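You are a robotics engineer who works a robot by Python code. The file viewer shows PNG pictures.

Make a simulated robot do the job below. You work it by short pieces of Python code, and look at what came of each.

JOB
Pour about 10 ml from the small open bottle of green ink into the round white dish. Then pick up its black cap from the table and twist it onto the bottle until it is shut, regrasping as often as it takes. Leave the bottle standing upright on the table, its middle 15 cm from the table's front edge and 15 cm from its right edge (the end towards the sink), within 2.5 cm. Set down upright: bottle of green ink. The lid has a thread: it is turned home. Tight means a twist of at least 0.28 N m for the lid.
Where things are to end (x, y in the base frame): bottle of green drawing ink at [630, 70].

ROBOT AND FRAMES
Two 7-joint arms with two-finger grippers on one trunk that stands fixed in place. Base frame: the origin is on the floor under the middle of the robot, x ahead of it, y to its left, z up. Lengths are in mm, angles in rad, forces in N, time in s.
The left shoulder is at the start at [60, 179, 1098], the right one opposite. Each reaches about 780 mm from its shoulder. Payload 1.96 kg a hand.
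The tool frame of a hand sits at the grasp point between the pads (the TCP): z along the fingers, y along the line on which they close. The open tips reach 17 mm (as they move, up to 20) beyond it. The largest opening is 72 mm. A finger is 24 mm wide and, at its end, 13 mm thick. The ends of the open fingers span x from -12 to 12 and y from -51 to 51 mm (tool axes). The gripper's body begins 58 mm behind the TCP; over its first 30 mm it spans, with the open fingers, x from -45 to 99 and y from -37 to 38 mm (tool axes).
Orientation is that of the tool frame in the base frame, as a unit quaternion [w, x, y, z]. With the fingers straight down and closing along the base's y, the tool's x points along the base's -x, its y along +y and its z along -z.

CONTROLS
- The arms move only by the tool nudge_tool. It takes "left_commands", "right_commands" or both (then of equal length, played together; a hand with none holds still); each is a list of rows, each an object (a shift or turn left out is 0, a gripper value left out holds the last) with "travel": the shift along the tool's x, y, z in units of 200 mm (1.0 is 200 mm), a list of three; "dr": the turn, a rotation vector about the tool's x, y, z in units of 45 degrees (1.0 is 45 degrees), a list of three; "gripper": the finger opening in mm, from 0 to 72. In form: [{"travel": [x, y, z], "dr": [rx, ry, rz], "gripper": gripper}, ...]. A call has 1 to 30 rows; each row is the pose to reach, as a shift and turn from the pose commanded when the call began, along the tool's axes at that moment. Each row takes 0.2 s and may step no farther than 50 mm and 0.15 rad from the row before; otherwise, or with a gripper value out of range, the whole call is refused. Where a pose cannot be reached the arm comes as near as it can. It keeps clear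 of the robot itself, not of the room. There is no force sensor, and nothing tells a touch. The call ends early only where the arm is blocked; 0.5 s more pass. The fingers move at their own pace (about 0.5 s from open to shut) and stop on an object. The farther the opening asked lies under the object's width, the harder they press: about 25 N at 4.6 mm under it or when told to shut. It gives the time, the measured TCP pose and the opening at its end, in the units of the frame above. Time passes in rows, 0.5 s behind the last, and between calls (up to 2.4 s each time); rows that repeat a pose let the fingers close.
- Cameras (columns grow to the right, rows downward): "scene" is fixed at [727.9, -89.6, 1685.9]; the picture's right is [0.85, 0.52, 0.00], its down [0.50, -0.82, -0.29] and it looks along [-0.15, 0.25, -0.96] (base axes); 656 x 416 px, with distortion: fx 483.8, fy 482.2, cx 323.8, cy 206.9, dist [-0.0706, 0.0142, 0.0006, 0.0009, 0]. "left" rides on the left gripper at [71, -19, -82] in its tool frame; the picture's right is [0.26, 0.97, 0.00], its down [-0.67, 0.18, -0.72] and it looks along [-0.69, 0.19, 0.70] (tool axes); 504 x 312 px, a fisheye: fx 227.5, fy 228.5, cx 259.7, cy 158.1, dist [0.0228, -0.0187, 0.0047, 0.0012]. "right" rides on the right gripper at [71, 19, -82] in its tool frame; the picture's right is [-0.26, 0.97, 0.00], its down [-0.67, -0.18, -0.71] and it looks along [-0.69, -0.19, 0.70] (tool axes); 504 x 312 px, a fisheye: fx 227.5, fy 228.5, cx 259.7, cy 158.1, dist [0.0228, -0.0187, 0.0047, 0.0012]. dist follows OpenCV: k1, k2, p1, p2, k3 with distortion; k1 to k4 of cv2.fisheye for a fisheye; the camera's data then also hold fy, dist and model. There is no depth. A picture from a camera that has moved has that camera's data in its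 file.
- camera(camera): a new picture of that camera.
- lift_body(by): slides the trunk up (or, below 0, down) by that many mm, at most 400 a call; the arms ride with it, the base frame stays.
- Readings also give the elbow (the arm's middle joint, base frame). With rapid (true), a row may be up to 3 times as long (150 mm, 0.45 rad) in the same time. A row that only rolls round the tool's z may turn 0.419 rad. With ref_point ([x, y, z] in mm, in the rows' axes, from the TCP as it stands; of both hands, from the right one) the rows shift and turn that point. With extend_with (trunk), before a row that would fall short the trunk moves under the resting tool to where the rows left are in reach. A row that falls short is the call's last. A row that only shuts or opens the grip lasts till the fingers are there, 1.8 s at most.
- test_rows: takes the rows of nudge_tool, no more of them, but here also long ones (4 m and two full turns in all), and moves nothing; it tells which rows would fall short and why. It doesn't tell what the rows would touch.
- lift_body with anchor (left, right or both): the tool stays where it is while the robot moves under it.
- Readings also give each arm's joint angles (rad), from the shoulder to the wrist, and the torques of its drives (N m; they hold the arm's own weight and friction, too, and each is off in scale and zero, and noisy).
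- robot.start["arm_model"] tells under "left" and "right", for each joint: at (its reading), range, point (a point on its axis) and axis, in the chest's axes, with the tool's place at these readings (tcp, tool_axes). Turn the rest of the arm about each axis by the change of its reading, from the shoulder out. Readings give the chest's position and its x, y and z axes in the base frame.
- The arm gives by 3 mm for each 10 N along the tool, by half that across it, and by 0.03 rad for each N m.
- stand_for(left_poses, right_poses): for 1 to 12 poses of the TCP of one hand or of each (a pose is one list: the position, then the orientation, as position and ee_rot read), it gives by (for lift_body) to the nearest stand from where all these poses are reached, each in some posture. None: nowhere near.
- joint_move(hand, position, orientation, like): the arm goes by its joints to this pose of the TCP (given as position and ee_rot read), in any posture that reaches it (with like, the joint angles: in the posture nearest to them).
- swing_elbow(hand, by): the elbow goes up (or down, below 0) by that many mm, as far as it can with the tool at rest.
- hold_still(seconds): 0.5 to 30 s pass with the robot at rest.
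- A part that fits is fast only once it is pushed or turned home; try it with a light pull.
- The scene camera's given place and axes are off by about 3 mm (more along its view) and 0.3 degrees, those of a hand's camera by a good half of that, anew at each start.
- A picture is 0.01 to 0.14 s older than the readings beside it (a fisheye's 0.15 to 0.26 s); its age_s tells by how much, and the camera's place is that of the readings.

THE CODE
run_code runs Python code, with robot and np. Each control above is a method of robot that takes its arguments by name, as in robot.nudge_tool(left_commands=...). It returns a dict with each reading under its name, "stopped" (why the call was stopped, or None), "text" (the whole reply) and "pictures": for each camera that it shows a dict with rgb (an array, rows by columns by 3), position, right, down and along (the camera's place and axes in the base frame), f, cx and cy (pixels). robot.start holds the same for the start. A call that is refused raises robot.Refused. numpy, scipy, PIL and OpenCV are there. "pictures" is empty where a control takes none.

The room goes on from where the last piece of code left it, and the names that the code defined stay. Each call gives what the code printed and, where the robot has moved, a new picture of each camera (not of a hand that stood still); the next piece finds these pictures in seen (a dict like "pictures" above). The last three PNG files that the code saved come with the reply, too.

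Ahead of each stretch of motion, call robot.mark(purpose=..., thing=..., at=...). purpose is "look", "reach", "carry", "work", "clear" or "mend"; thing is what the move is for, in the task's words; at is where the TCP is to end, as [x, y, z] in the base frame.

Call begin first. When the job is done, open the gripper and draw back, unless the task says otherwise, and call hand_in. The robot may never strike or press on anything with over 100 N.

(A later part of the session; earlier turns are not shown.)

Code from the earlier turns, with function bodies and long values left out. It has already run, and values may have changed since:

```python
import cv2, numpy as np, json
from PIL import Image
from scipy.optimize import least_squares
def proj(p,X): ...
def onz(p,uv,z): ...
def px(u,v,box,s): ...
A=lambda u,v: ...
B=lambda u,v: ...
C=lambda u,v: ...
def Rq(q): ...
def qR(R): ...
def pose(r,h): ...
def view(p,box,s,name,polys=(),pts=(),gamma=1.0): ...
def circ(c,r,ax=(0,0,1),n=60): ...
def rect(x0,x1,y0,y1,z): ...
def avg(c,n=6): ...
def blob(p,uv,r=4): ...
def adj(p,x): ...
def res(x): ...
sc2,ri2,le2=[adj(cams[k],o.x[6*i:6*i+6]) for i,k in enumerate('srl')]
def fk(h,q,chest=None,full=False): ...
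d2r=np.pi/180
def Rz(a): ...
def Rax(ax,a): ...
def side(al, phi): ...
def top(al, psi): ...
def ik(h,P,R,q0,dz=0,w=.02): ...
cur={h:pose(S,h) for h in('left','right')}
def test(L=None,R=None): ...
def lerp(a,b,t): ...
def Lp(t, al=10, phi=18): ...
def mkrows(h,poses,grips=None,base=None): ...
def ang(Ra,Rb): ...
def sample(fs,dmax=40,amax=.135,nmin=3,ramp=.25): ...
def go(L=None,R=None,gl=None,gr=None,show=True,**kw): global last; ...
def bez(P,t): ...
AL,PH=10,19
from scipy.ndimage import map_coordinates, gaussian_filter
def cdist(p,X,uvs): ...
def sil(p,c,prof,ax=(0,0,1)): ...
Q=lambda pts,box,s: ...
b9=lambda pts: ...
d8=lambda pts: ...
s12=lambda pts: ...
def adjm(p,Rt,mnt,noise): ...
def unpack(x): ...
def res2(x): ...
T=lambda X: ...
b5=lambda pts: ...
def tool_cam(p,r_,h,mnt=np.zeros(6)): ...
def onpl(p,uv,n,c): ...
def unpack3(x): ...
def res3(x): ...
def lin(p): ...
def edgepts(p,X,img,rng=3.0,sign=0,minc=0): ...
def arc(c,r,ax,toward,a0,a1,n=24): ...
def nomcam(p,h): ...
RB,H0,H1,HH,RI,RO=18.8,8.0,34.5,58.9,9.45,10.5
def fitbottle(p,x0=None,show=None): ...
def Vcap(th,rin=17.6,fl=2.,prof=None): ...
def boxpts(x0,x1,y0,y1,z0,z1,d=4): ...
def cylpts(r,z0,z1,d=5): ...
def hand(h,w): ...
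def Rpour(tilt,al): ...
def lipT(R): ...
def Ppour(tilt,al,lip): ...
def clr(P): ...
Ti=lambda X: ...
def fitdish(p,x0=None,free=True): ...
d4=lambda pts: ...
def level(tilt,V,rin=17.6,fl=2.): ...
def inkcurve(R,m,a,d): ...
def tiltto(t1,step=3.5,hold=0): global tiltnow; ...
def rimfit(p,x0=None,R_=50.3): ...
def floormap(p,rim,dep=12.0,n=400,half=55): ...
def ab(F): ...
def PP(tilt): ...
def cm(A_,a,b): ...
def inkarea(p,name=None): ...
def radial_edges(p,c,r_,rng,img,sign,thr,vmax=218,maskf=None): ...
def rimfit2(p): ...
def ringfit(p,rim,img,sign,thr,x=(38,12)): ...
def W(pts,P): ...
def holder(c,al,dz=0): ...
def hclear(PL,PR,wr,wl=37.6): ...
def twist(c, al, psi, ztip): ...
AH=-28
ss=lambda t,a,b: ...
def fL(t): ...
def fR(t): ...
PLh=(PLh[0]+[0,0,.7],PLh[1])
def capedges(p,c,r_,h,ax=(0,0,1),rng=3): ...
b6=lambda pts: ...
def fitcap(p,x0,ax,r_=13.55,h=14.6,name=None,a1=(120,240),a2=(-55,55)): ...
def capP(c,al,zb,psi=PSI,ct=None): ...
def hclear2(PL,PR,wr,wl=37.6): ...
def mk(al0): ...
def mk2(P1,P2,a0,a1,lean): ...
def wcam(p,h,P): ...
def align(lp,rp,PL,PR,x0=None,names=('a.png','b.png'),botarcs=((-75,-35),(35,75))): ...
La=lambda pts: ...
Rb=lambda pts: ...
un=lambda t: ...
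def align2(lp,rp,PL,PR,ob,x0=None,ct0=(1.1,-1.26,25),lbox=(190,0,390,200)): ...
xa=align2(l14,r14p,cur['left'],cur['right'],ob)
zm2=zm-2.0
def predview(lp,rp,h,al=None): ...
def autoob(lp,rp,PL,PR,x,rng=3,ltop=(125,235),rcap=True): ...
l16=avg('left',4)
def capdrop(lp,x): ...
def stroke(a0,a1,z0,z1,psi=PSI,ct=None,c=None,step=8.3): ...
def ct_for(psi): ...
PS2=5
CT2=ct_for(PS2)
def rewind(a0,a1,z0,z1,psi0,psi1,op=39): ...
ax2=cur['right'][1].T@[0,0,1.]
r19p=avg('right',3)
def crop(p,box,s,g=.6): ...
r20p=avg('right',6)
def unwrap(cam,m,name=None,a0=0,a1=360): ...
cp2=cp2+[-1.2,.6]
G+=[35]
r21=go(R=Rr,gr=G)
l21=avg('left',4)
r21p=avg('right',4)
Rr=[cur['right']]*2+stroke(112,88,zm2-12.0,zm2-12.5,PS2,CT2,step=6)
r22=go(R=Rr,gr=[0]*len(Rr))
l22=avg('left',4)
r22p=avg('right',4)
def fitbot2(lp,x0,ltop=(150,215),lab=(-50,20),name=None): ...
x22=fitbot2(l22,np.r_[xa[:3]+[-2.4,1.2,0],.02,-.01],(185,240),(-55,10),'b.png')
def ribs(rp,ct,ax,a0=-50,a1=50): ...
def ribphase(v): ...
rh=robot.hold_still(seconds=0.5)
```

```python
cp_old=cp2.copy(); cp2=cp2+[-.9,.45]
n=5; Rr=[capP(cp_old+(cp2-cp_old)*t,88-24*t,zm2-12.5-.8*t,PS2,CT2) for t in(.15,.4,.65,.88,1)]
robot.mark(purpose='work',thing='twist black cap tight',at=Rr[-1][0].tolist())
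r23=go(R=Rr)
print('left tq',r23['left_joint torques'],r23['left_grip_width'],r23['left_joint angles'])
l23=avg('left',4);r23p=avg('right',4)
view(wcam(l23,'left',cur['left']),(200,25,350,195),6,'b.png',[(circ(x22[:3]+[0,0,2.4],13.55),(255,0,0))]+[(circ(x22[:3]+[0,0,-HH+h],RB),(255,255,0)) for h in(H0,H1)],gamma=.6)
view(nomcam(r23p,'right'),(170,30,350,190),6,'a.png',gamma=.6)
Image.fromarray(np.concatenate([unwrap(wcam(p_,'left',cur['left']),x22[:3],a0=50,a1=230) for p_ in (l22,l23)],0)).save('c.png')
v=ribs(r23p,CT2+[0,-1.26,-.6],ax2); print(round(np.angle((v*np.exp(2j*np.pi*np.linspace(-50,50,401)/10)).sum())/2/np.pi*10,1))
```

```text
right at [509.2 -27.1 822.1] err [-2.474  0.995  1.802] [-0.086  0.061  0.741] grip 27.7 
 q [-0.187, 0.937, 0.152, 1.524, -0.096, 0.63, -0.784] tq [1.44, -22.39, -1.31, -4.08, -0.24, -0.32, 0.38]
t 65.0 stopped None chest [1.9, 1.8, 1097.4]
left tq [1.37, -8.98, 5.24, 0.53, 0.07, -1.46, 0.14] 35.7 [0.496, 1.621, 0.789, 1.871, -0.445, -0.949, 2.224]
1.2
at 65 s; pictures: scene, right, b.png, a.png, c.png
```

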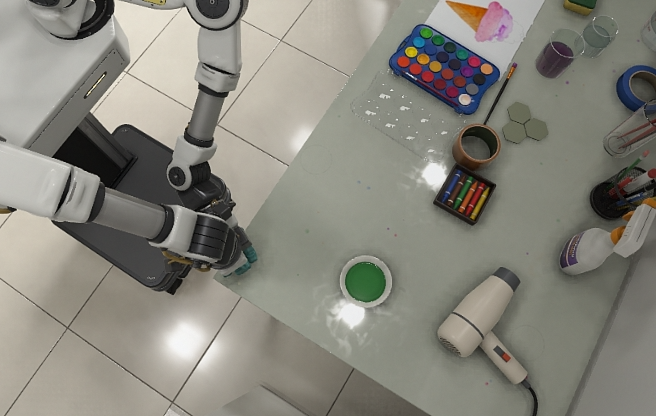

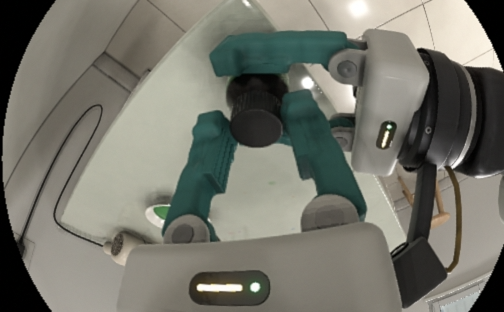

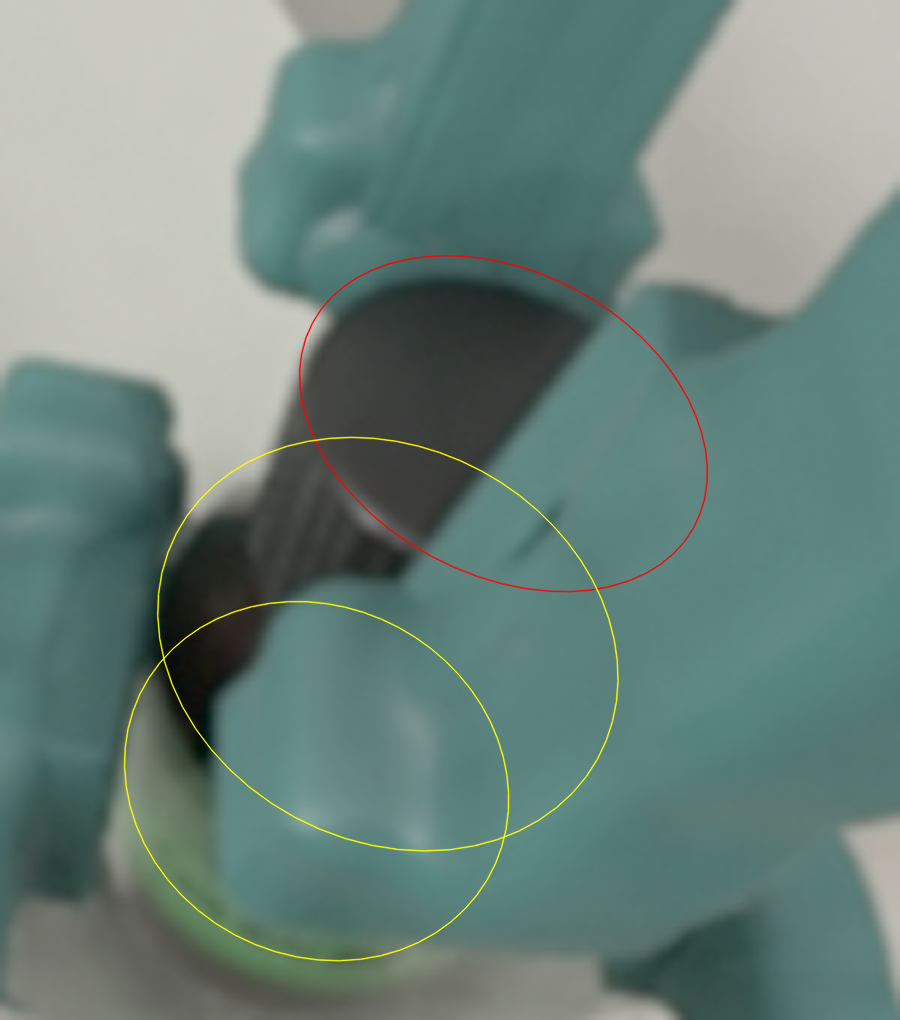

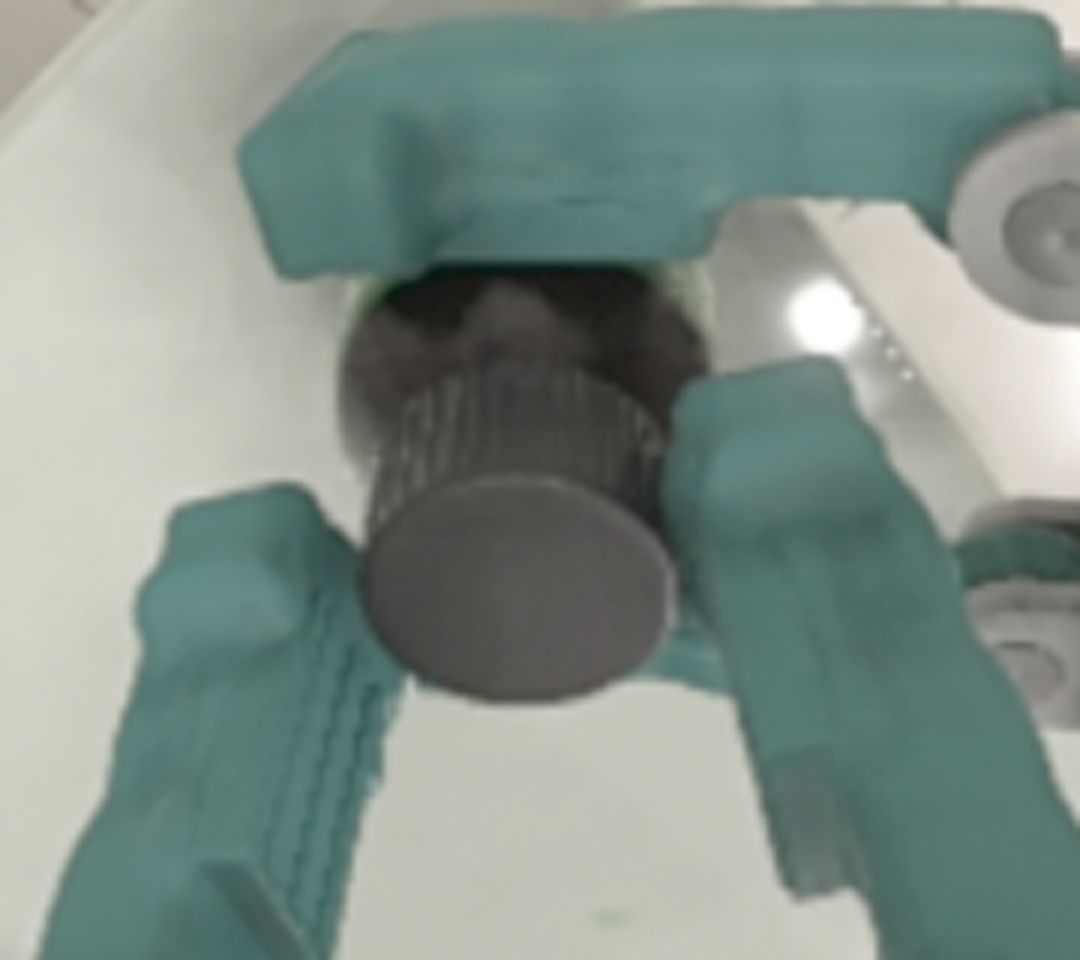

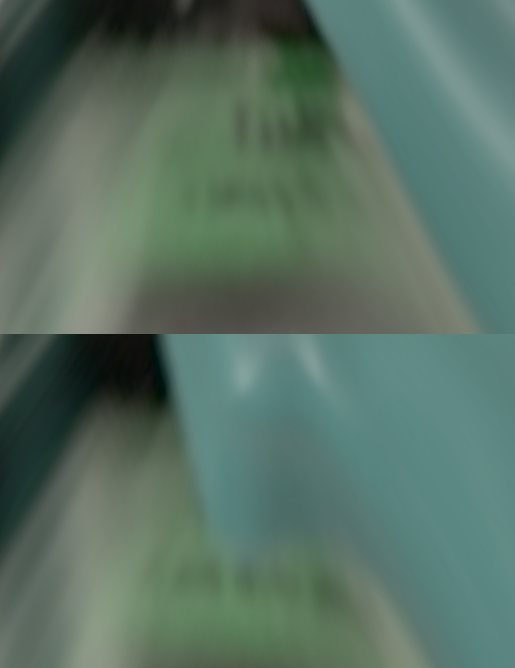

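```python
cp_old=cp2.copy(); cp2=cp2+[-.8,.2]
Rr=[capP(cp_old+(cp2-cp_old)*t,64-17*t,zm2-13.3-1.0*min(1,2*t),PS2,CT2) for t in(.2,.55,1)]
print(hclear2(PLh,Rr[-1],27.6))
robot.mark(purpose='work',thing='twist black cap tight',at=Rr[-1][0].tolist())
r24=go(R=Rr)
print('left tq',r24['left_joint torques'],r24['left_grip_width'],r24['left_joint angles'])
l24=avg('left',4);r24p=avg('right',4)
view(wcam(l24,'left',cur['left']),(200,25,350,205),5,'b.png',[(circ(x22[:3]+[0,0,2.4],13.55),(255,0,0))]+[(circ(x22[:3]+[0,0,-HH+h],RB),(255,255,0)) for h in(H0,H1)],gamma=.6)
view(nomcam(r24p,'right'),(170,30,350,190),6,'a.png',gamma=.6)
Image.fromarray(np.concatenate([unwrap(wcam(p_,'left',cur['left']),x22[:3]+[-2,1,0],a0=50,a1=230) for p_ in (l23,l24)],0)).save('c.png')
```

```text
{'cam': (5.9, 'body'), 'brk': (27.4, 'fing'), 'fing': (2.8, 'fing'), 'body': (18.4, 'fing')}
right at [510.9 -25.7 821.4] err [0.387 1.947 2.102] [ 0.067 -0.362  0.939] grip 27.1 
 q [-0.255, 0.923, 0.073, 1.545, -0.023, 0.592, -0.524] tq [1.91, -18.86, -1.4, -2.27, -0.13, 0.61, 0.42]
t 66.1 stopped None chest [1.9, 1.7, 1097.4]
left tq [3.65, -11.2, 5.86, -1.78, 0.45, -2.11, 0.29] 35.7 [0.496, 1.621, 0.787, 1.876, -0.45, -0.951, 2.222]
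at 66 s; pictures: scene, right, b.png, a.png, c.png
```

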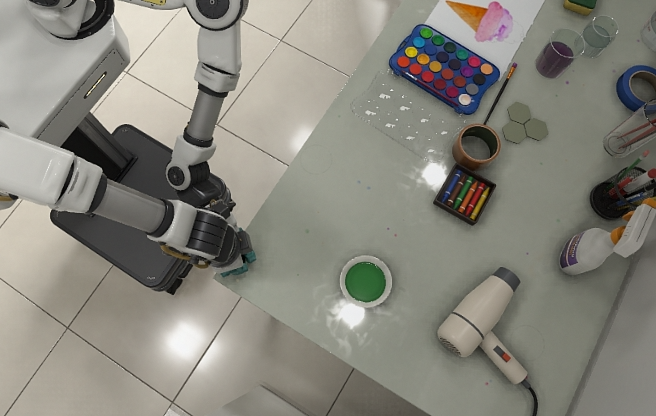

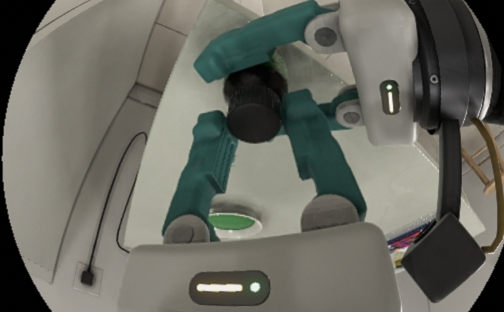

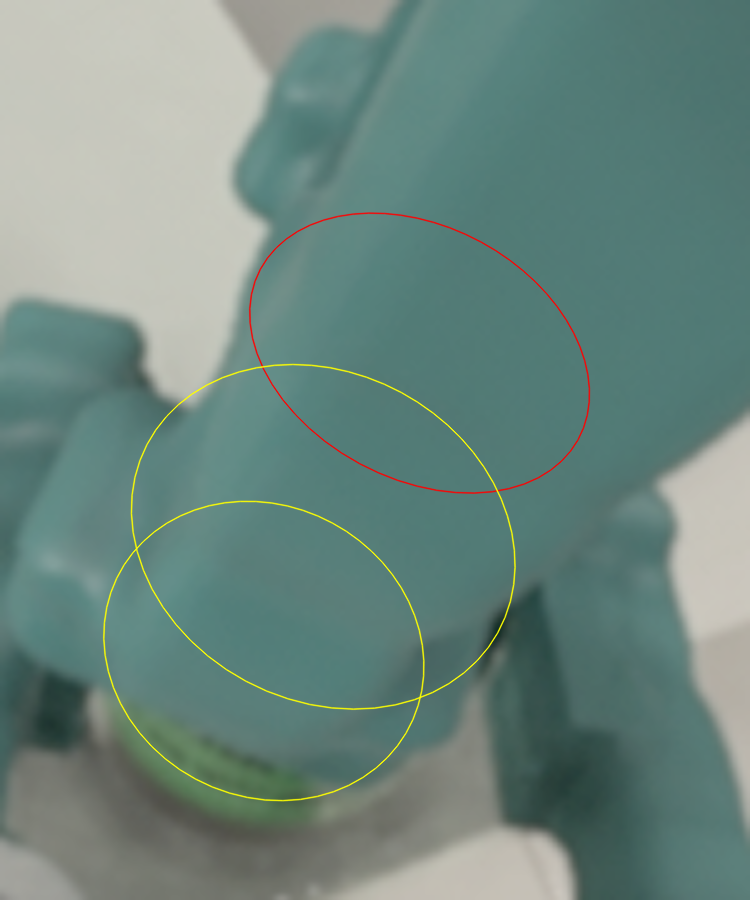

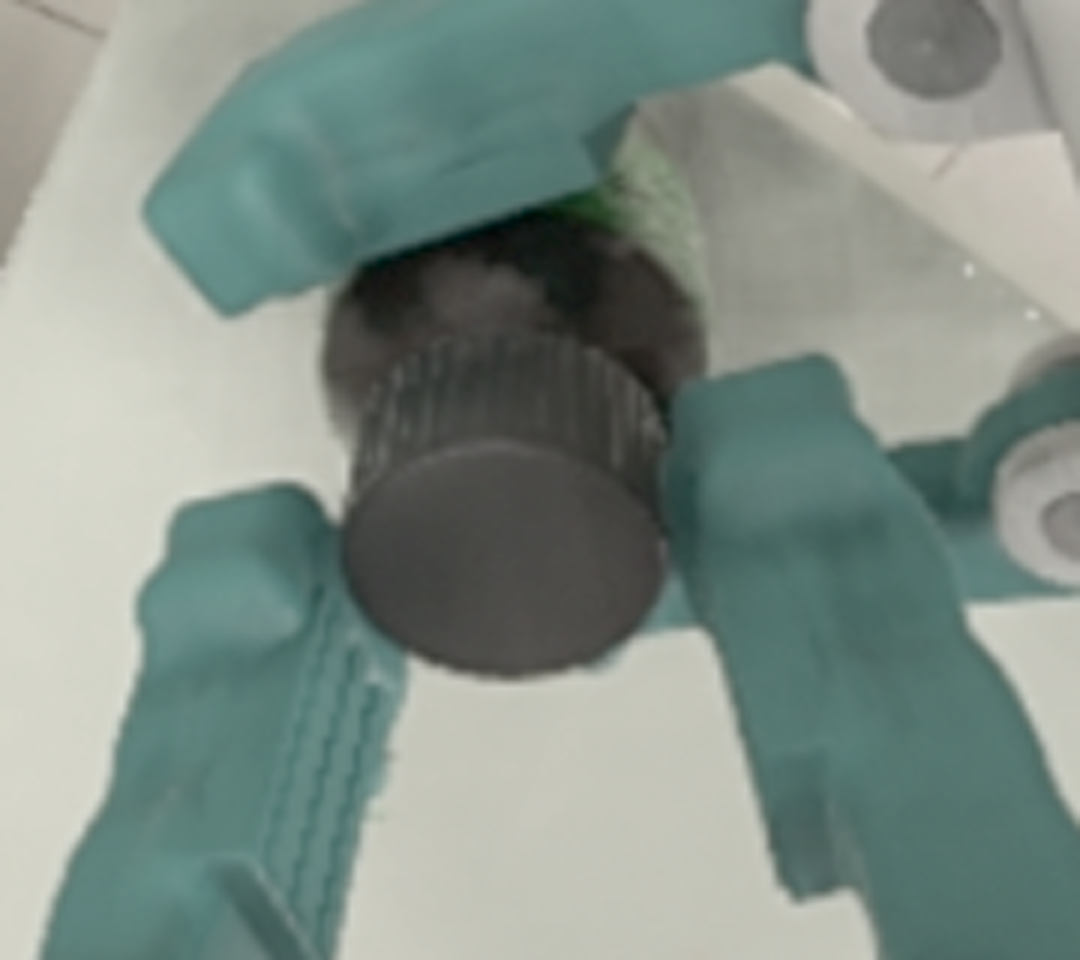

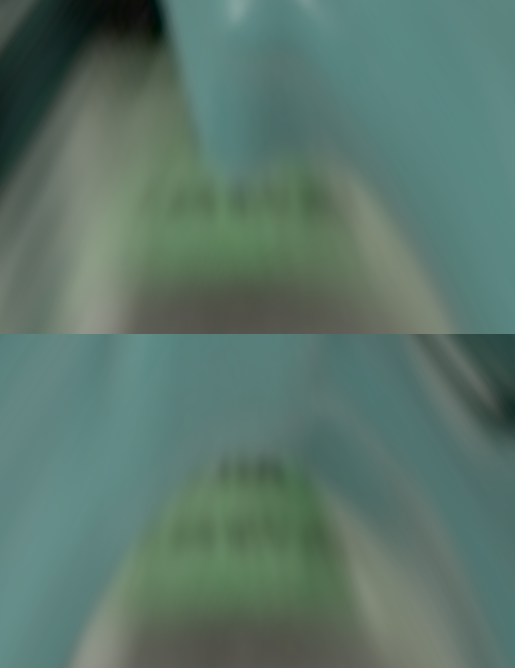

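```python
robot.mark(purpose='clear',thing='black cap',at=cur['right'][0].tolist())
r25=go(R=[cur['right']],gr=[39])
print('left tq',r25['left_joint torques'],r25['left_grip_width'],r25['left_joint angles'])
def wrench(h,q,dt,pt,sig=np.array([.35,.45,.3,.3,.08,.1,.04])):
    P,R,pts,axs=fk(h,np.array(q),full=True); pt=P+R@pt
    J=np.array([np.r_[np.cross(a,(pt-p)/1000),a] for p,a in zip(pts,axs)])
    Aw=np.r_[J/sig[:,None],np.diag([0,0,0,1/.3,1/.3,0])]; b=np.r_[np.array(dt)/sig,np.zeros(6)]
    w=np.linalg.lstsq(Aw,b,rcond=None)[0]; return w,np.sqrt(np.diag(np.linalg.inv(Aw.T@Aw))),J@w-dt
print(wrench('right',r24['right_joint angles'],np.array(r24['right_joint torques'])-r25['right_joint torques'],np.array([5,0,15.])))
print(wrench('left',r24['left_joint angles'],np.array(r24['left_joint torques'])-r25['left_joint torques'],np.array([24,0,-6.])))
print('joint lag',np.array(r25['right_joint angles'])-r24['right_joint angles'])
l25=avg('left',4);r25p=avg('right',4)
c25,_=fitcap(r25p,CT2+[4,-1.26,0],ax2,name='a.png',a1=(110,250),a2=(-55,55)); print(c25,_)
```

```text
right at [510. -30. 820.] err [-0.513 -2.353  0.702] [ 0.111 -0.077 -0.029] grip 38.9 
 q [-0.253, 0.922, 0.068, 1.55, -0.017, 0.592, -0.513] tq [-0.74, -21.84, 0.83, -3.84, 0.06, -0.06, 0.1]
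t 67.2 stopped None chest [2.1, 1.7, 1097.3]
left tq [-0.53, -9.86, 6.98, 0.63, -0.68, -0.81, -0.07] 35.7 [0.499, 1.625, 0.789, 1.878, -0.436, -0.965, 2.222]
(array([-0.224, -4.629, -4.263,  0.045,  0.278, -0.314]), array([1.194, 0.653, 1.065, 0.186, 0.241, 0.046]), array([-0.302, -0.316, -0.23 ,  0.279,  0.006, -0.045,  0.   ]))
(array([1.323, 7.265, 0.774, 0.029, 0.135, 0.492]), array([1.084, 1.151, 1.175, 0.113, 0.181, 0.203]), array([-0.174, -0.114, -0.126, -0.052, -0.01 , -0.018,  0.004]))
joint lag [ 0.002 -0.001 -0.005  0.005  0.006  0.     0.011]
[11.724  3.965 11.367] 0.7128284287577297
at 67 s; pictures: scene, right, a.png
```

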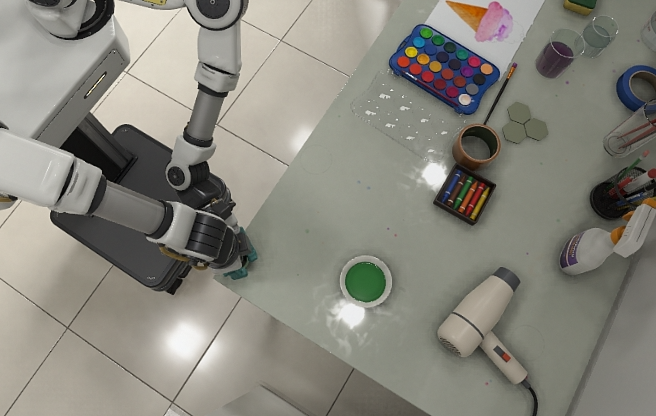

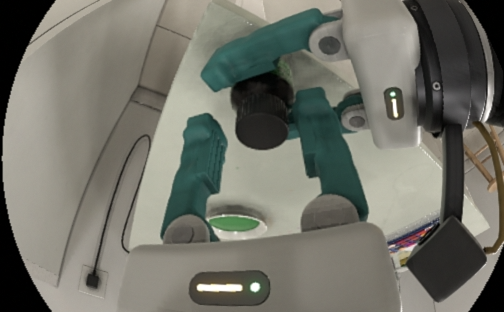

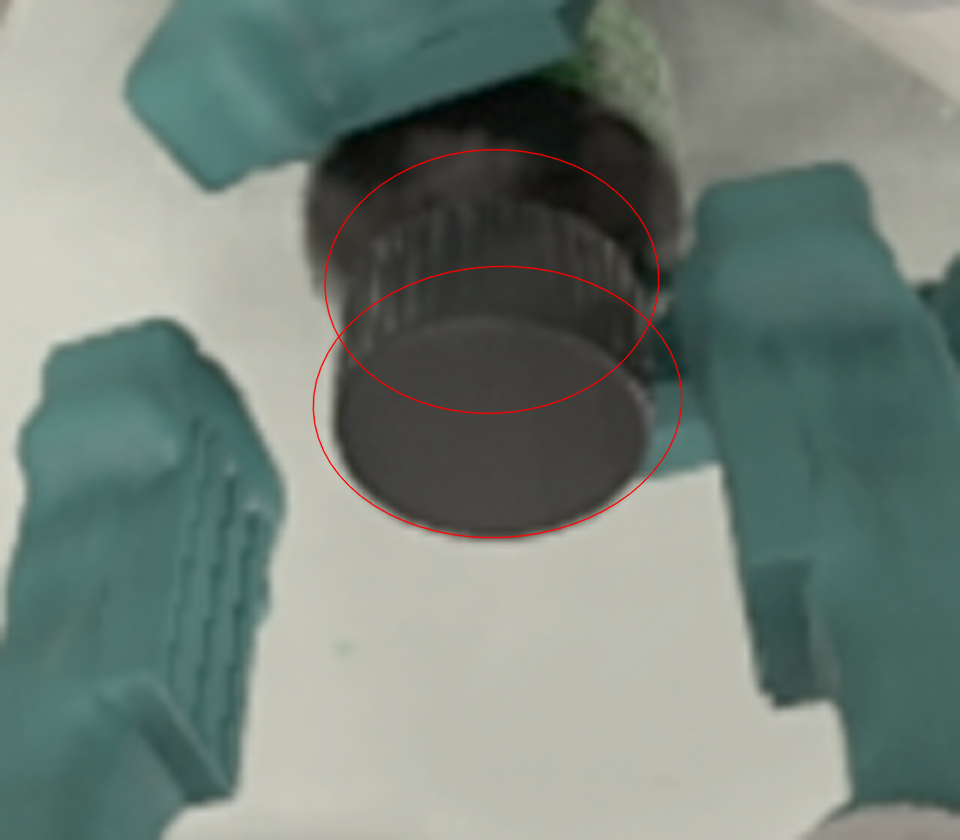

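```python
q=nomcam(r25p,'right'); B6=lambda pts:Q(pts,(180,60),6)
tp=B6([(333,425),(350,478),(410,525),(493,542),(570,527),(635,478),(652,425)]); bt=B6([(372,250),(420,210),(490,196),(560,208),(612,245)])
o_=least_squares(lambda x:np.r_[cdist(q,circ(x+ax2*14.6,13.55,ax2,120),tp),cdist(q,circ(x,13.55,ax2,120),bt)*.6],CT2); c25=o_.x; print(c25,o_.fun)
capW=cur['right'][0]+cur['right'][1]@(c25+[0,1.26,0]); print(capW,cp2,capW[2]-zm2)
view(q,(180,60,340,200),6,'a.png',[(circ(c25+ax2*hh,13.55,ax2),(255,0,0)) for hh in(0,14.6)],gamma=.7)
for psi in(5,8): print(psi,[(a,hclear2(PLh,capP(capW[:2],a,zm2-12.5,psi,ct_for(psi)),37)) for a in(47,60,75,90,105,120)])
```

```text
[ 2.232  1.304 21.327] [-0.132 -0.167 -0.025  0.266  0.29   0.01  -0.6   -0.335  0.272  0.239  0.303  0.139]
[508.389 -26.165 797.858] [511.523 -26.563] -10.705061815767408
5 [(47, {'cam': (3.4, 'body'), 'brk': (24.5, 'fing'), 'fing': (3.5, 'fing'), 'body': (12.1, 'fing'), 'ring': (27.0, 'fing')}), (60, {'cam': (2.8, 'body'), 'brk': (24.6, 'body'), 'fing': (2.9, 'fing'), 'body': (13.2, 'fing'), 'ring': (28.8, 'fing')}), (75, {'cam': (4.5, 'body'), 'brk': (25.8, 'body'), 'fing': (3.4, 'fing'), 'body': (13.6, 'fing'), 'ring': (28.7, 'fing')}), (90, {'cam': (9.9, 'box'), 'brk': (29.4, 'box'), 'fing': (1.8, 'fing'), 'body': (14.4, 'fing')}), (105, {'cam': (3.5, 'box'), 'brk': (22.9, 'box'), 'fing': (2.6, 'fing'), 'body': (17.0, 'fing')}), (120, {'cam': (1.5, 'box'), 'brk': (21.3, 'box'), 'fing': (3.0, 'fing'), 'body': (21.6, 'fing')})]
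8 [(47, {'cam': (3.3, 'body'), 'brk': (24.4, 'fing'), 'fing': (3.6, 'fing'), 'body': (11.6, 'fing'), 'ring': (26.4, 'fing')}), (60, {'cam': (2.9, 'body'), 'brk': (25.2, 'body'), 'fing': (2.7, 'fing'), 'body': (13.0, 'fing'), 'ring': (28.8, 'fing')}), (75, {'cam': (8.0, 'body'), 'brk': (28.5, 'body'), 'fing': (3.4, 'fing'), 'body': (14.0, 'fing'), 'ring': (29.3, 'fing')}), (90, {'cam': (11.8, 'box'), 'fing': (1.7, 'fing'), 'body': (14.7, 'fing')}), (105, {'cam': (6.1, 'box'), 'brk': (25.8, 'box'), 'fing': (2.4, 'fing'), 'body': (17.5, 'fing')}), (120, {'cam': (5.3, 'box'), 'brk': (25.6, 'box'), 'fing': (3.3, 'fing'), 'body': (22.1, 'fing')})]
at 67 s; pictures: a.png
```

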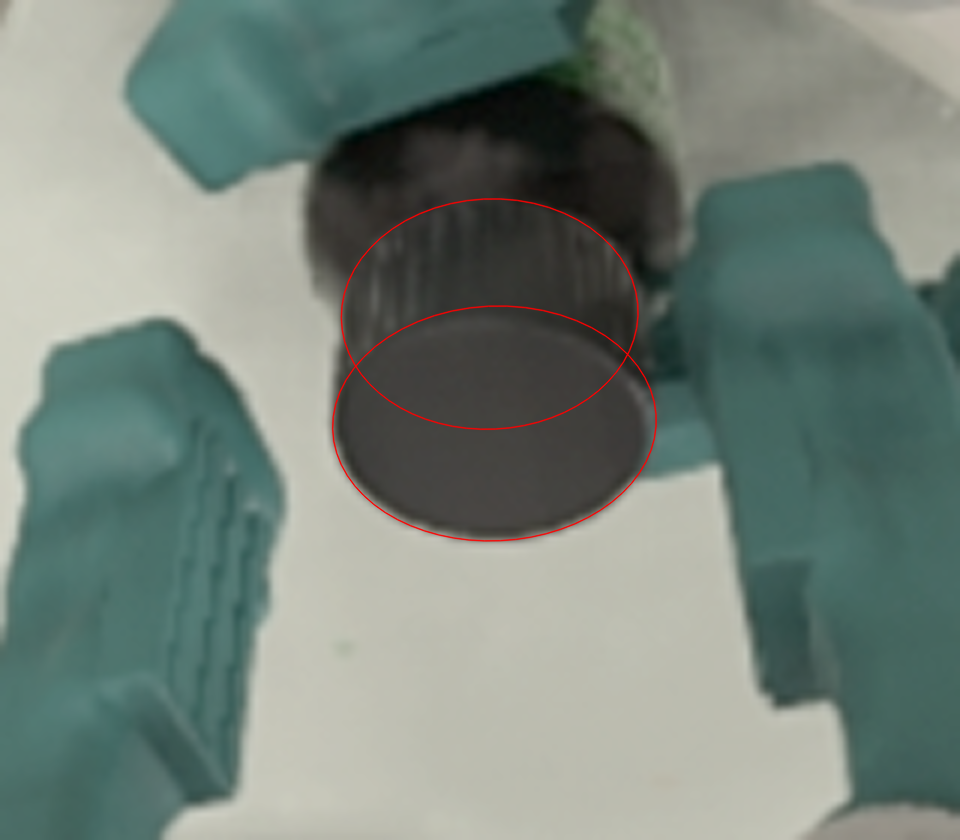

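```python
cp_old=cp2.copy(); cp2=np.array([509.0,-26.0]); PS3=8; CT3=ct_for(PS3)
n=9; w=np.ones(n); w[[0,-1]]=.5; s=np.cumsum(w)/w.sum(); Rr=[]
for t in s:
    psi=5+3*ss(t,0,.5); Rr.append(capP(cp_old+(cp2-cp_old)*ss(t,0,.6),47+65*t,zm2+np.interp(t,[0,.15,.3,.8,1],[-14.3,-10.5,-9,-9,-11.6]),psi,ct_for(psi)))
Rr+=[Rr[-1]]; print(test(None,Rr),[min(v[0] for v in hclear2(PLh,P,37).values()) for P in Rr])
robot.mark(purpose='reach',thing='black cap',at=Rr[-1][0].tolist())
r26=go(R=Rr,gr=[39]*9+[35])
print('left tq',r26['left_joint torques'],r26['left_grip_width'])
l26=avg('left',6);r26p=avg('right',4); ax3=cur['right'][1].T@[0,0,1.]
x26=fitbot2(l26,np.r_[xa[:3]+[-5.2,2.8,.6],0,0],(130,230),(-50,20),'b.png')
view(nomcam(r26p,'right'),(170,30,350,190),6,'a.png',[(circ(CT3+[0,-1.26,0]+ax3*hh,13.55,ax3),(255,0,0)) for hh in(0,14.6)],gamma=.6)
```

```text
every row is in reach [5.3, 3.9, 3.8, 4.5, 4.3, 4.5, 4.2, 2.7, 3.3, 3.3]
right at [508.7 -29.1 822.2] err [-1.186 -0.906  0.303] [-0.11   0.236  0.096] grip 34.9 
 q [-0.002, 1.005, 0.372, 1.459, -0.257, 0.752, -1.552] tq [-0.61, -22.28, 2.13, -3.57, 0.11, 0.0, 0.09]
t 70.2 stopped None chest [2.1, 1.5, 1097.2]
left tq [-0.54, -9.86, 7.23, 0.68, -0.68, -0.8, -0.06] 35.7
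mouth fwd -4.77 dz 0.33 tilt fwd 1.23 deg; pad level fwd -5.44 0.4423174002238044
at 70 s; pictures: scene, right, b.png, a.png
```

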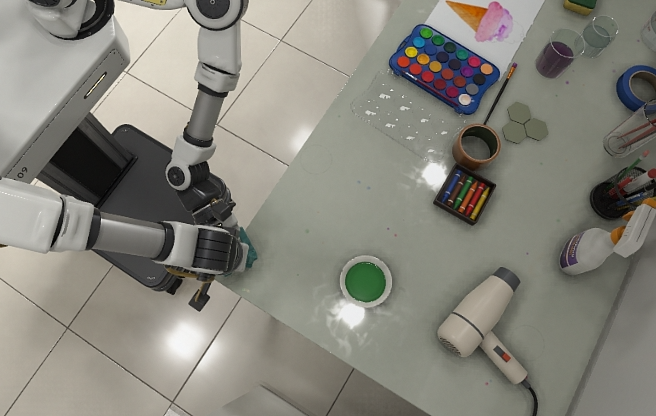

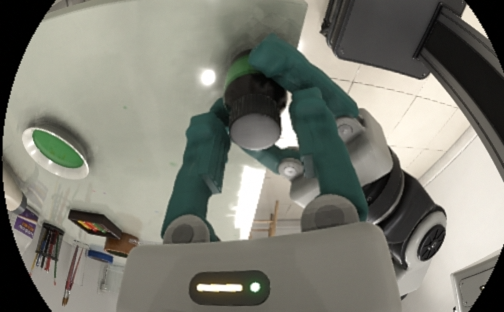

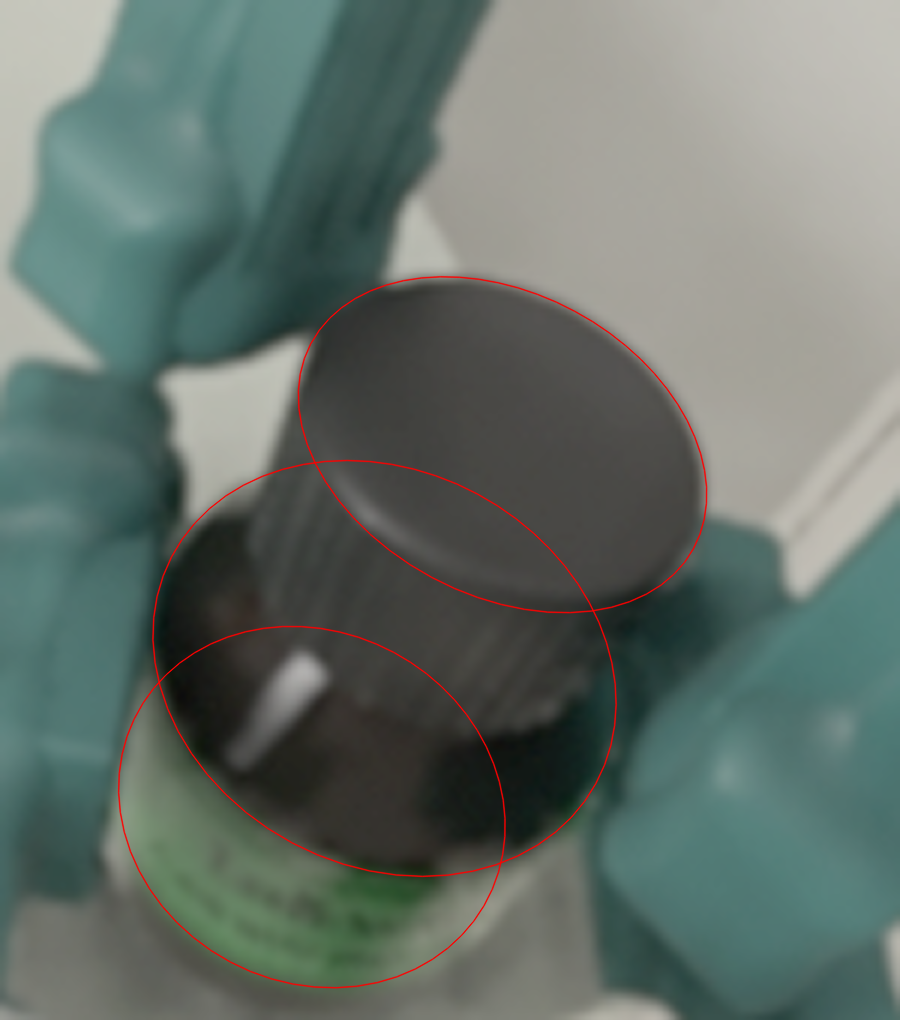

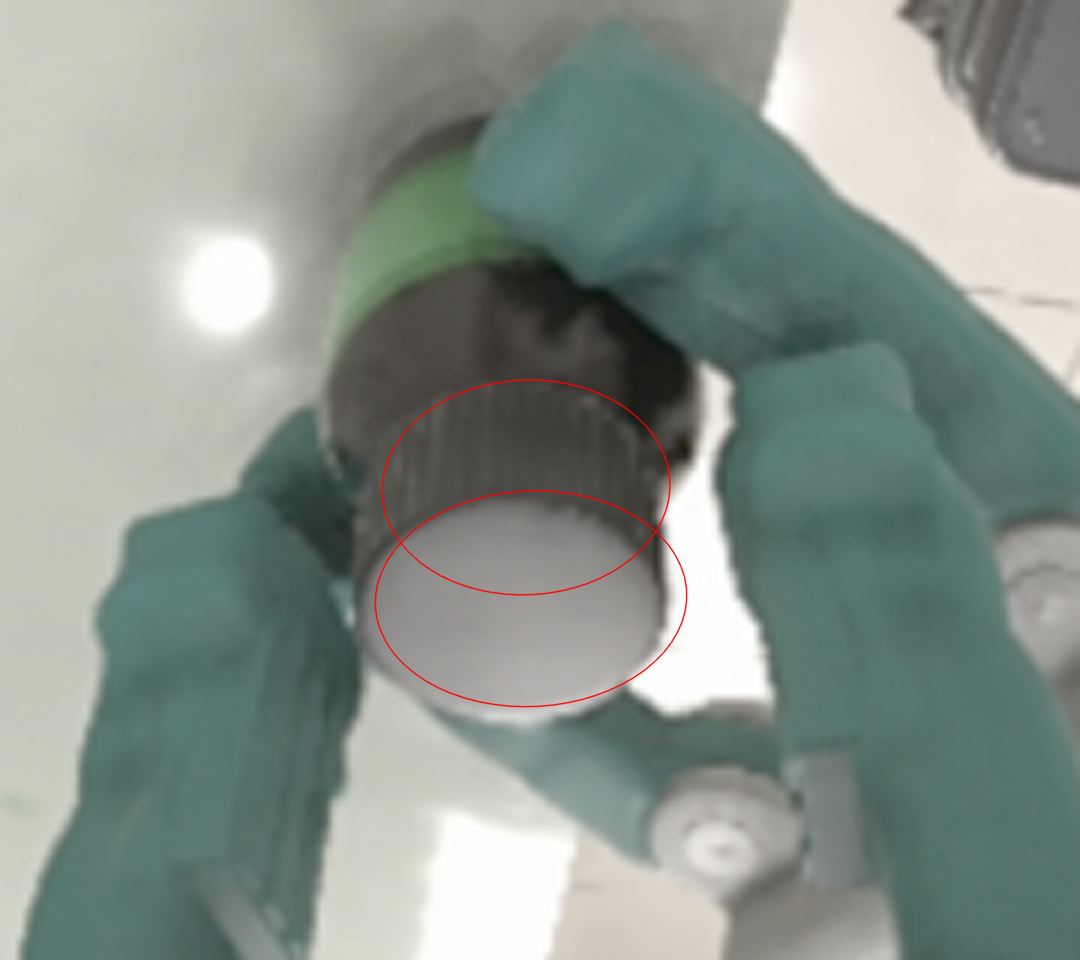

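```python
cp2=np.array([510.1,-25.2])
P0_=capP(cp2,112,zm2-11.6,PS3,CT3)
Rr=[P0_]*3+[capP(cp2,112-24*t,zm2-11.6-.3*t,PS3,CT3) for t in(.15,.42,.7,1)]
robot.mark(purpose='work',thing='twist black cap tight',at=Rr[-1][0].tolist())
r27=go(R=Rr,gr=[32,0,0,0,0,0,0])
print('left tq',r27['left_joint torques'],r27['left_grip_width'])
l27=avg('left',6);r27p=avg('right',4)
base=np.array([-.65,-22.4,1.5,-3.8,.03,-.04,.10])
print(wrench('right',r27['right_joint angles'],np.array(r27['right_joint torques'])-base,np.array([1,0,15.])))
x27=fitbot2(l27,x26,(185,240),(-55,5),'b.png')
view(nomcam(r27p,'right'),(170,30,350,190),6,'a.png',[(circ(CT3+[0,-1.26,0]+ax3*hh,13.55,ax3),(255,0,0)) for hh in(0,14.6)],gamma=.6)
def unwrap2(lp,x):
    cam=wcam(lp,'left',cur['left']); m,a=x[:3],un(x[3:5]); az=np.arange(60,210,.18)*d2r; out=[]
    for r_,hs in((13.5,np.arange(60,47,-.1)),(RB,np.arange(35,6,-.12))):
        AZ,Hh=np.meshgrid(az,hs); X=m+(Hh-HH)[...,None]*a+r_*np.stack([np.cos(AZ),np.sin(AZ),0*AZ],-1); uv=proj(cam,X.reshape(-1,3)).reshape(*AZ.shape,2).astype(np.float32)
        im=cv2.remap(cam['f32'],uv[...,0],uv[...,1],cv2.INTER_CUBIC).clip(0,255)
        out.append((im*4-50).clip(0,255) if r_<15 else (im*1.8).clip(0,255))
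    return np.concatenate(out,0).astype(np.uint8)
Image.fromarray(np.concatenate([unwrap2(l26,x26),unwrap2(l27,x27)],0)).save('c.png')
```

```text
right at [509.7 -28.6 821.7] err [-0.317 -1.035  0.103] [0.198 0.202 0.227] grip 27.3 
 q [-0.058, 0.96, 0.284, 1.517, -0.154, 0.654, -1.199] tq [-1.06, -23.52, 1.88, -4.2, 0.39, -0.44, 0.28]
t 72.2 stopped None chest [2.2, 1.6, 1097.2]
left tq [-1.5, -8.89, 7.49, 1.53, -0.53, -0.8, 0.09] 34.3
(array([ 0.17 ,  1.097,  1.178,  0.144, -0.177, -0.214]), array([1.199, 0.66 , 1.046, 0.176, 0.244, 0.054]), array([ 0.158,  0.33 ,  0.25 , -0.233, -0.034,  0.04 ,  0.007]))
mouth fwd -4.73 dz 0.38 tilt fwd 1.52 deg; pad level fwd -5.56 0.47823210449618014
at 72 s; pictures: scene, right, b.png, a.png, c.png
```

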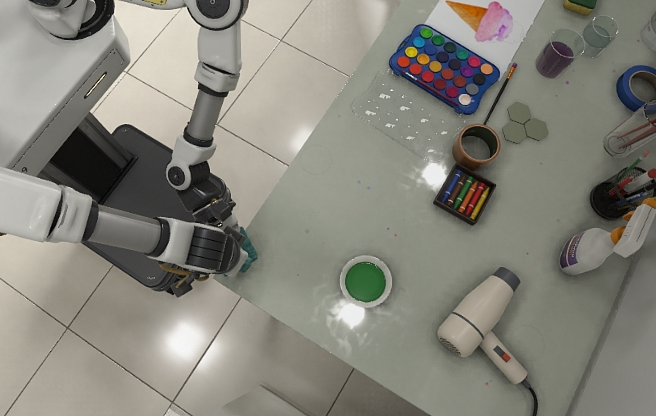

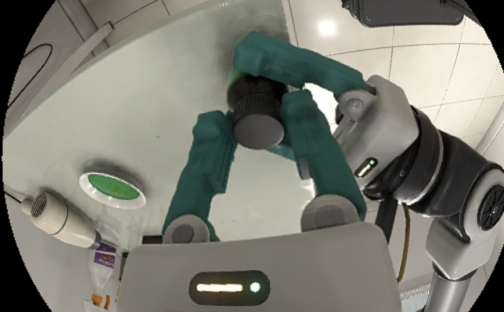

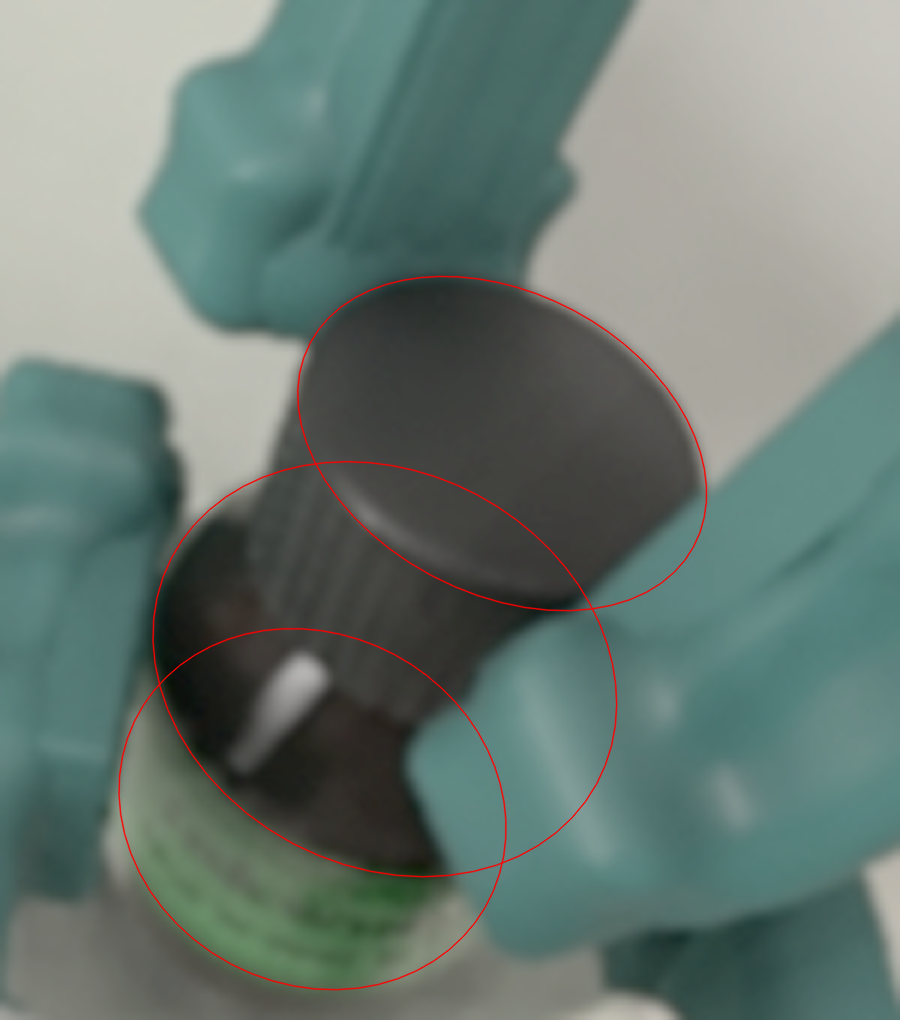

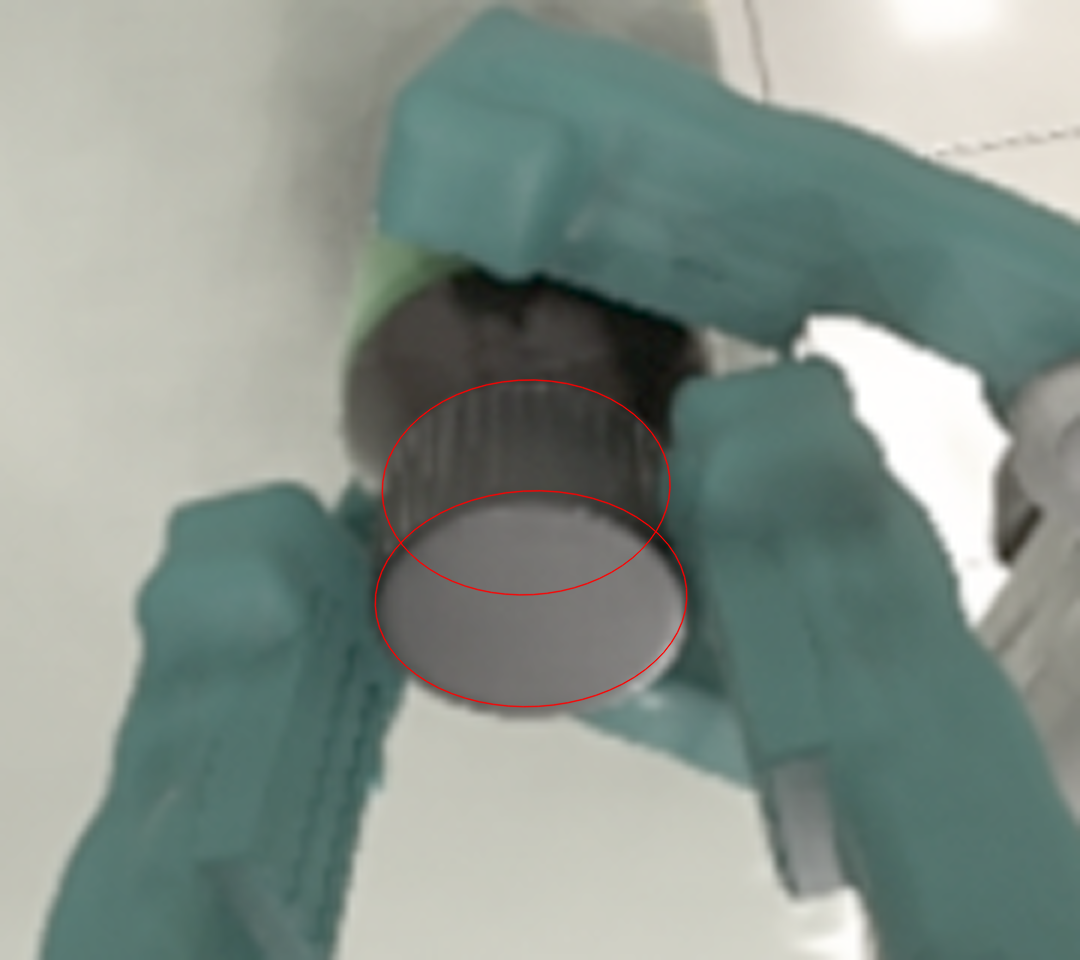

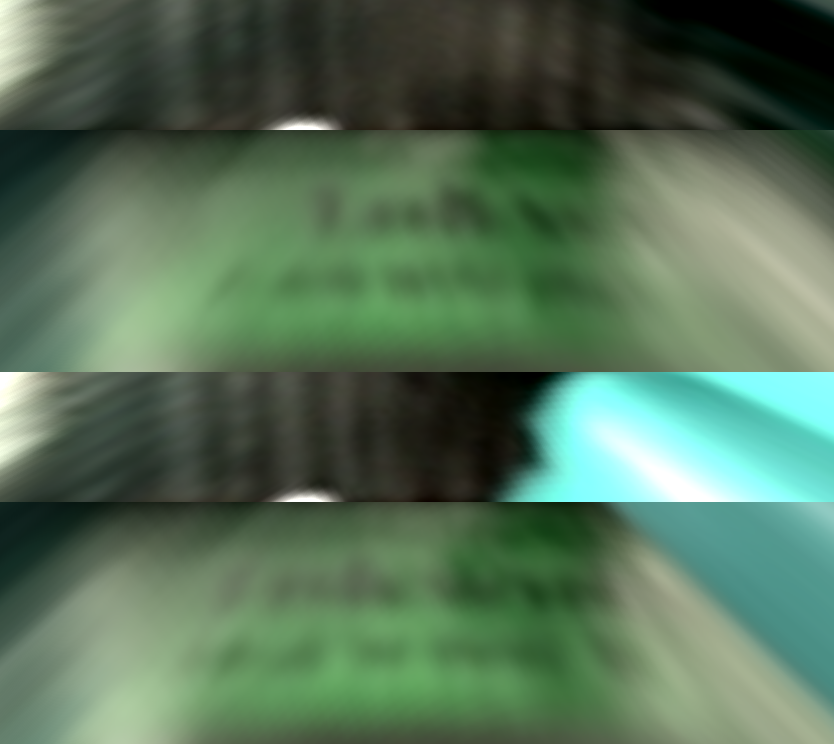

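```python
robot.mark(purpose='work',thing='twist black cap tight',at=capP(cp2,64,zm2-14.5,PS3,CT3)[0].tolist())
a=88; pics=[]; reads=[]
for k in range(3):
    Rr=([capP(cp2,a-1,zm2-14.5,PS3,CT3)] if k==0 else [])+[capP(cp2,a-4,zm2-14.5,PS3,CT3),capP(cp2,a-8,zm2-14.5,PS3,CT3)]; a-=8
    rr_=go(R=Rr); reads.append(rr_); print('left tq',rr_['left_joint torques'],rr_['left_grip_width'])
    w_=wrench('right',rr_['right_joint angles'],np.array(rr_['right_joint torques'])-(base+(88-a)/41*np.array([0,.3,-.8,0,0,0,0])),np.array([1,0,15.]))[0]; print(a,w_)
    pics.append((avg('left',3),avg('right',3)))
    if rr_['right_joint torques'][6]>=.47: break
Image.fromarray(np.concatenate([unwrap2(p_[0],x27) for p_ in pics],0)).save('c.png')
Image.fromarray(np.concatenate([crop(p_[1],(200,50,320,170),4) for p_ in pics],1)).save('a.png')
```

```text
right at [509.3 -27.6 821.8] err [-0.389 -0.07   2.803] [-0.094  0.21   1.316] grip 27.3 
 q [-0.084, 0.948, 0.253, 1.532, -0.124, 0.628, -1.091] tq [-0.89, -19.38, 1.25, -4.15, 0.56, -0.59, 0.55]
t 73.2 stopped None chest [1.7, -0.1, 1097.2]
left tq [-1.47, -9.29, 7.88, 1.96, -0.58, -0.79, 0.01] 34.3
80 [ 4.291  2.734 -7.585  0.069  0.388 -0.409]
at 73 s; pictures: scene, right, c.png, a.png
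```

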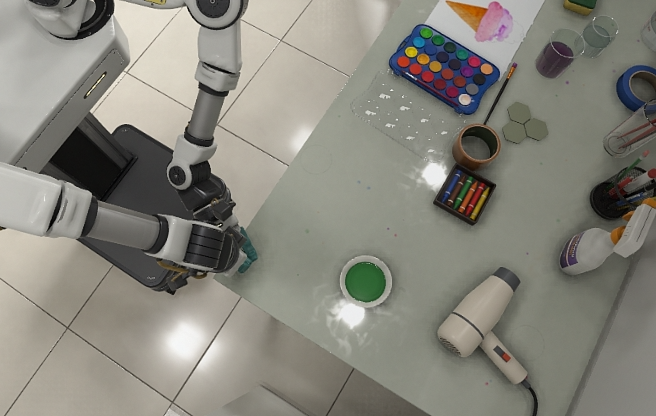

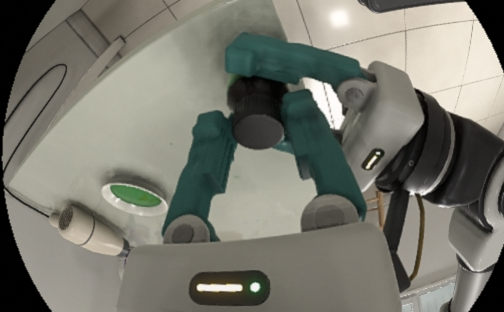

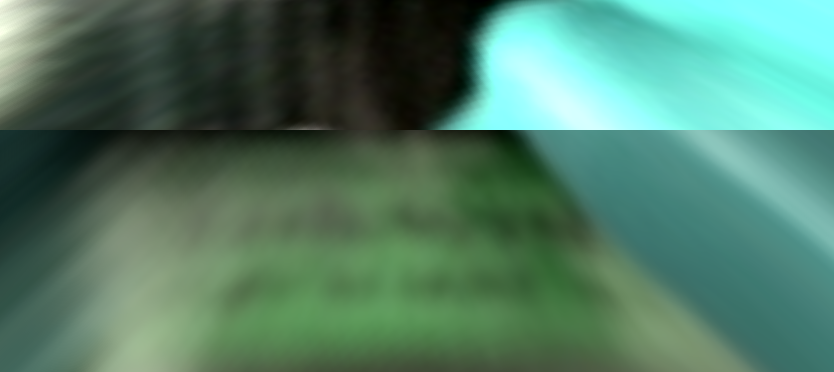

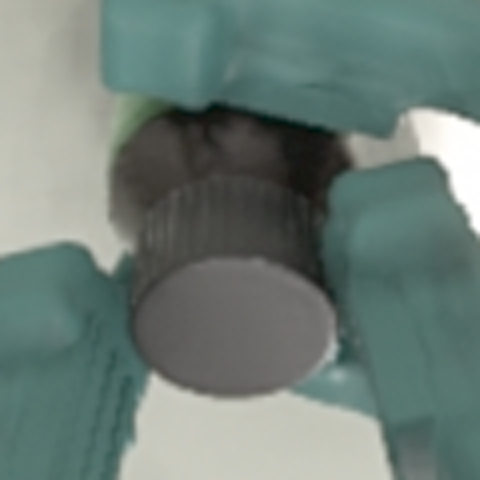

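```python
print('cabinet corner',onz(sc2,(262,386),860),onz(sc2,(262,386),800))
pR,RR_=cur['right']; pRe=np.array([440,-130,925.])
pR1=pR+[0,0,2.5]
fR=lambda t:(bez([pR1,pR1+[0,-2,45],pR1+[-10,-50,90],pRe],t),top(80-30*ss(t,.3,1),8-8*ss(t,.3,1)))
Rr,=sample([fR],dmax=30); Rr=[(pR1,RR_)]*2+Rr
print(len(Rr),test(None,Rr),[min([v[0] for v in hclear2(cur['left'],P,42).values()]+[30]) for P in Rr])
botT=cur['left'][1].T@(np.r_[510,-26.3,cur['left'][0][2]]-cur['left'][0]); print(botT)
AF=-18; RF=side(AF,PH); pF=np.r_[630,70,cur['left'][0][2]]-RF@botT; pL=cur['left'][0]
fL=lambda t:(bez([pL,pL+[5,4,32],pF+[-8,-6,32],pF+[0,0,2]],t),side(AH+(AF-AH)*ss(t,.1,.9),PH))
Lr,=sample([fL],dmax=24); Lr+=[(pF+[0,0,-.8],RF)]*2
print(len(Lr),pF,[clr(P) for P in Lr[-4:]])
N=5+len(Lr); LL=[cur['left']]*5+Lr; RR=Rr+[Rr[-1]]*(N-len(Rr)); print(test(LL,RR),[min([v[0] for v in hclear2(a,b,42).values()]+[30]) for a,b in zip(LL,RR)])
```

```text
cabinet corner [ 678.055 -184.761  860.   ] [ 674.243 -191.703  800.   ]
11 every row is in reach [2.3, 2.3, 4.2, 18.1, 30, 30, 30, 30, 30, 30, 30]
[ 0.254 -0.62   0.736]
11 [629.068  69.651 781.058] [(np.float64(36.8), np.float64(9.7)), (np.float64(33.4), np.float64(3.5)), (np.float64(33.4), np.float64(0.7)), (np.float64(33.4), np.float64(0.7))]
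every row is in reach [2.3, 2.3, 4.2, 18.1, 30, 30, 30, 30, 30, 30, 30, 30, 30, 30, 30, 30]
at 73 s; pictures: scene
```

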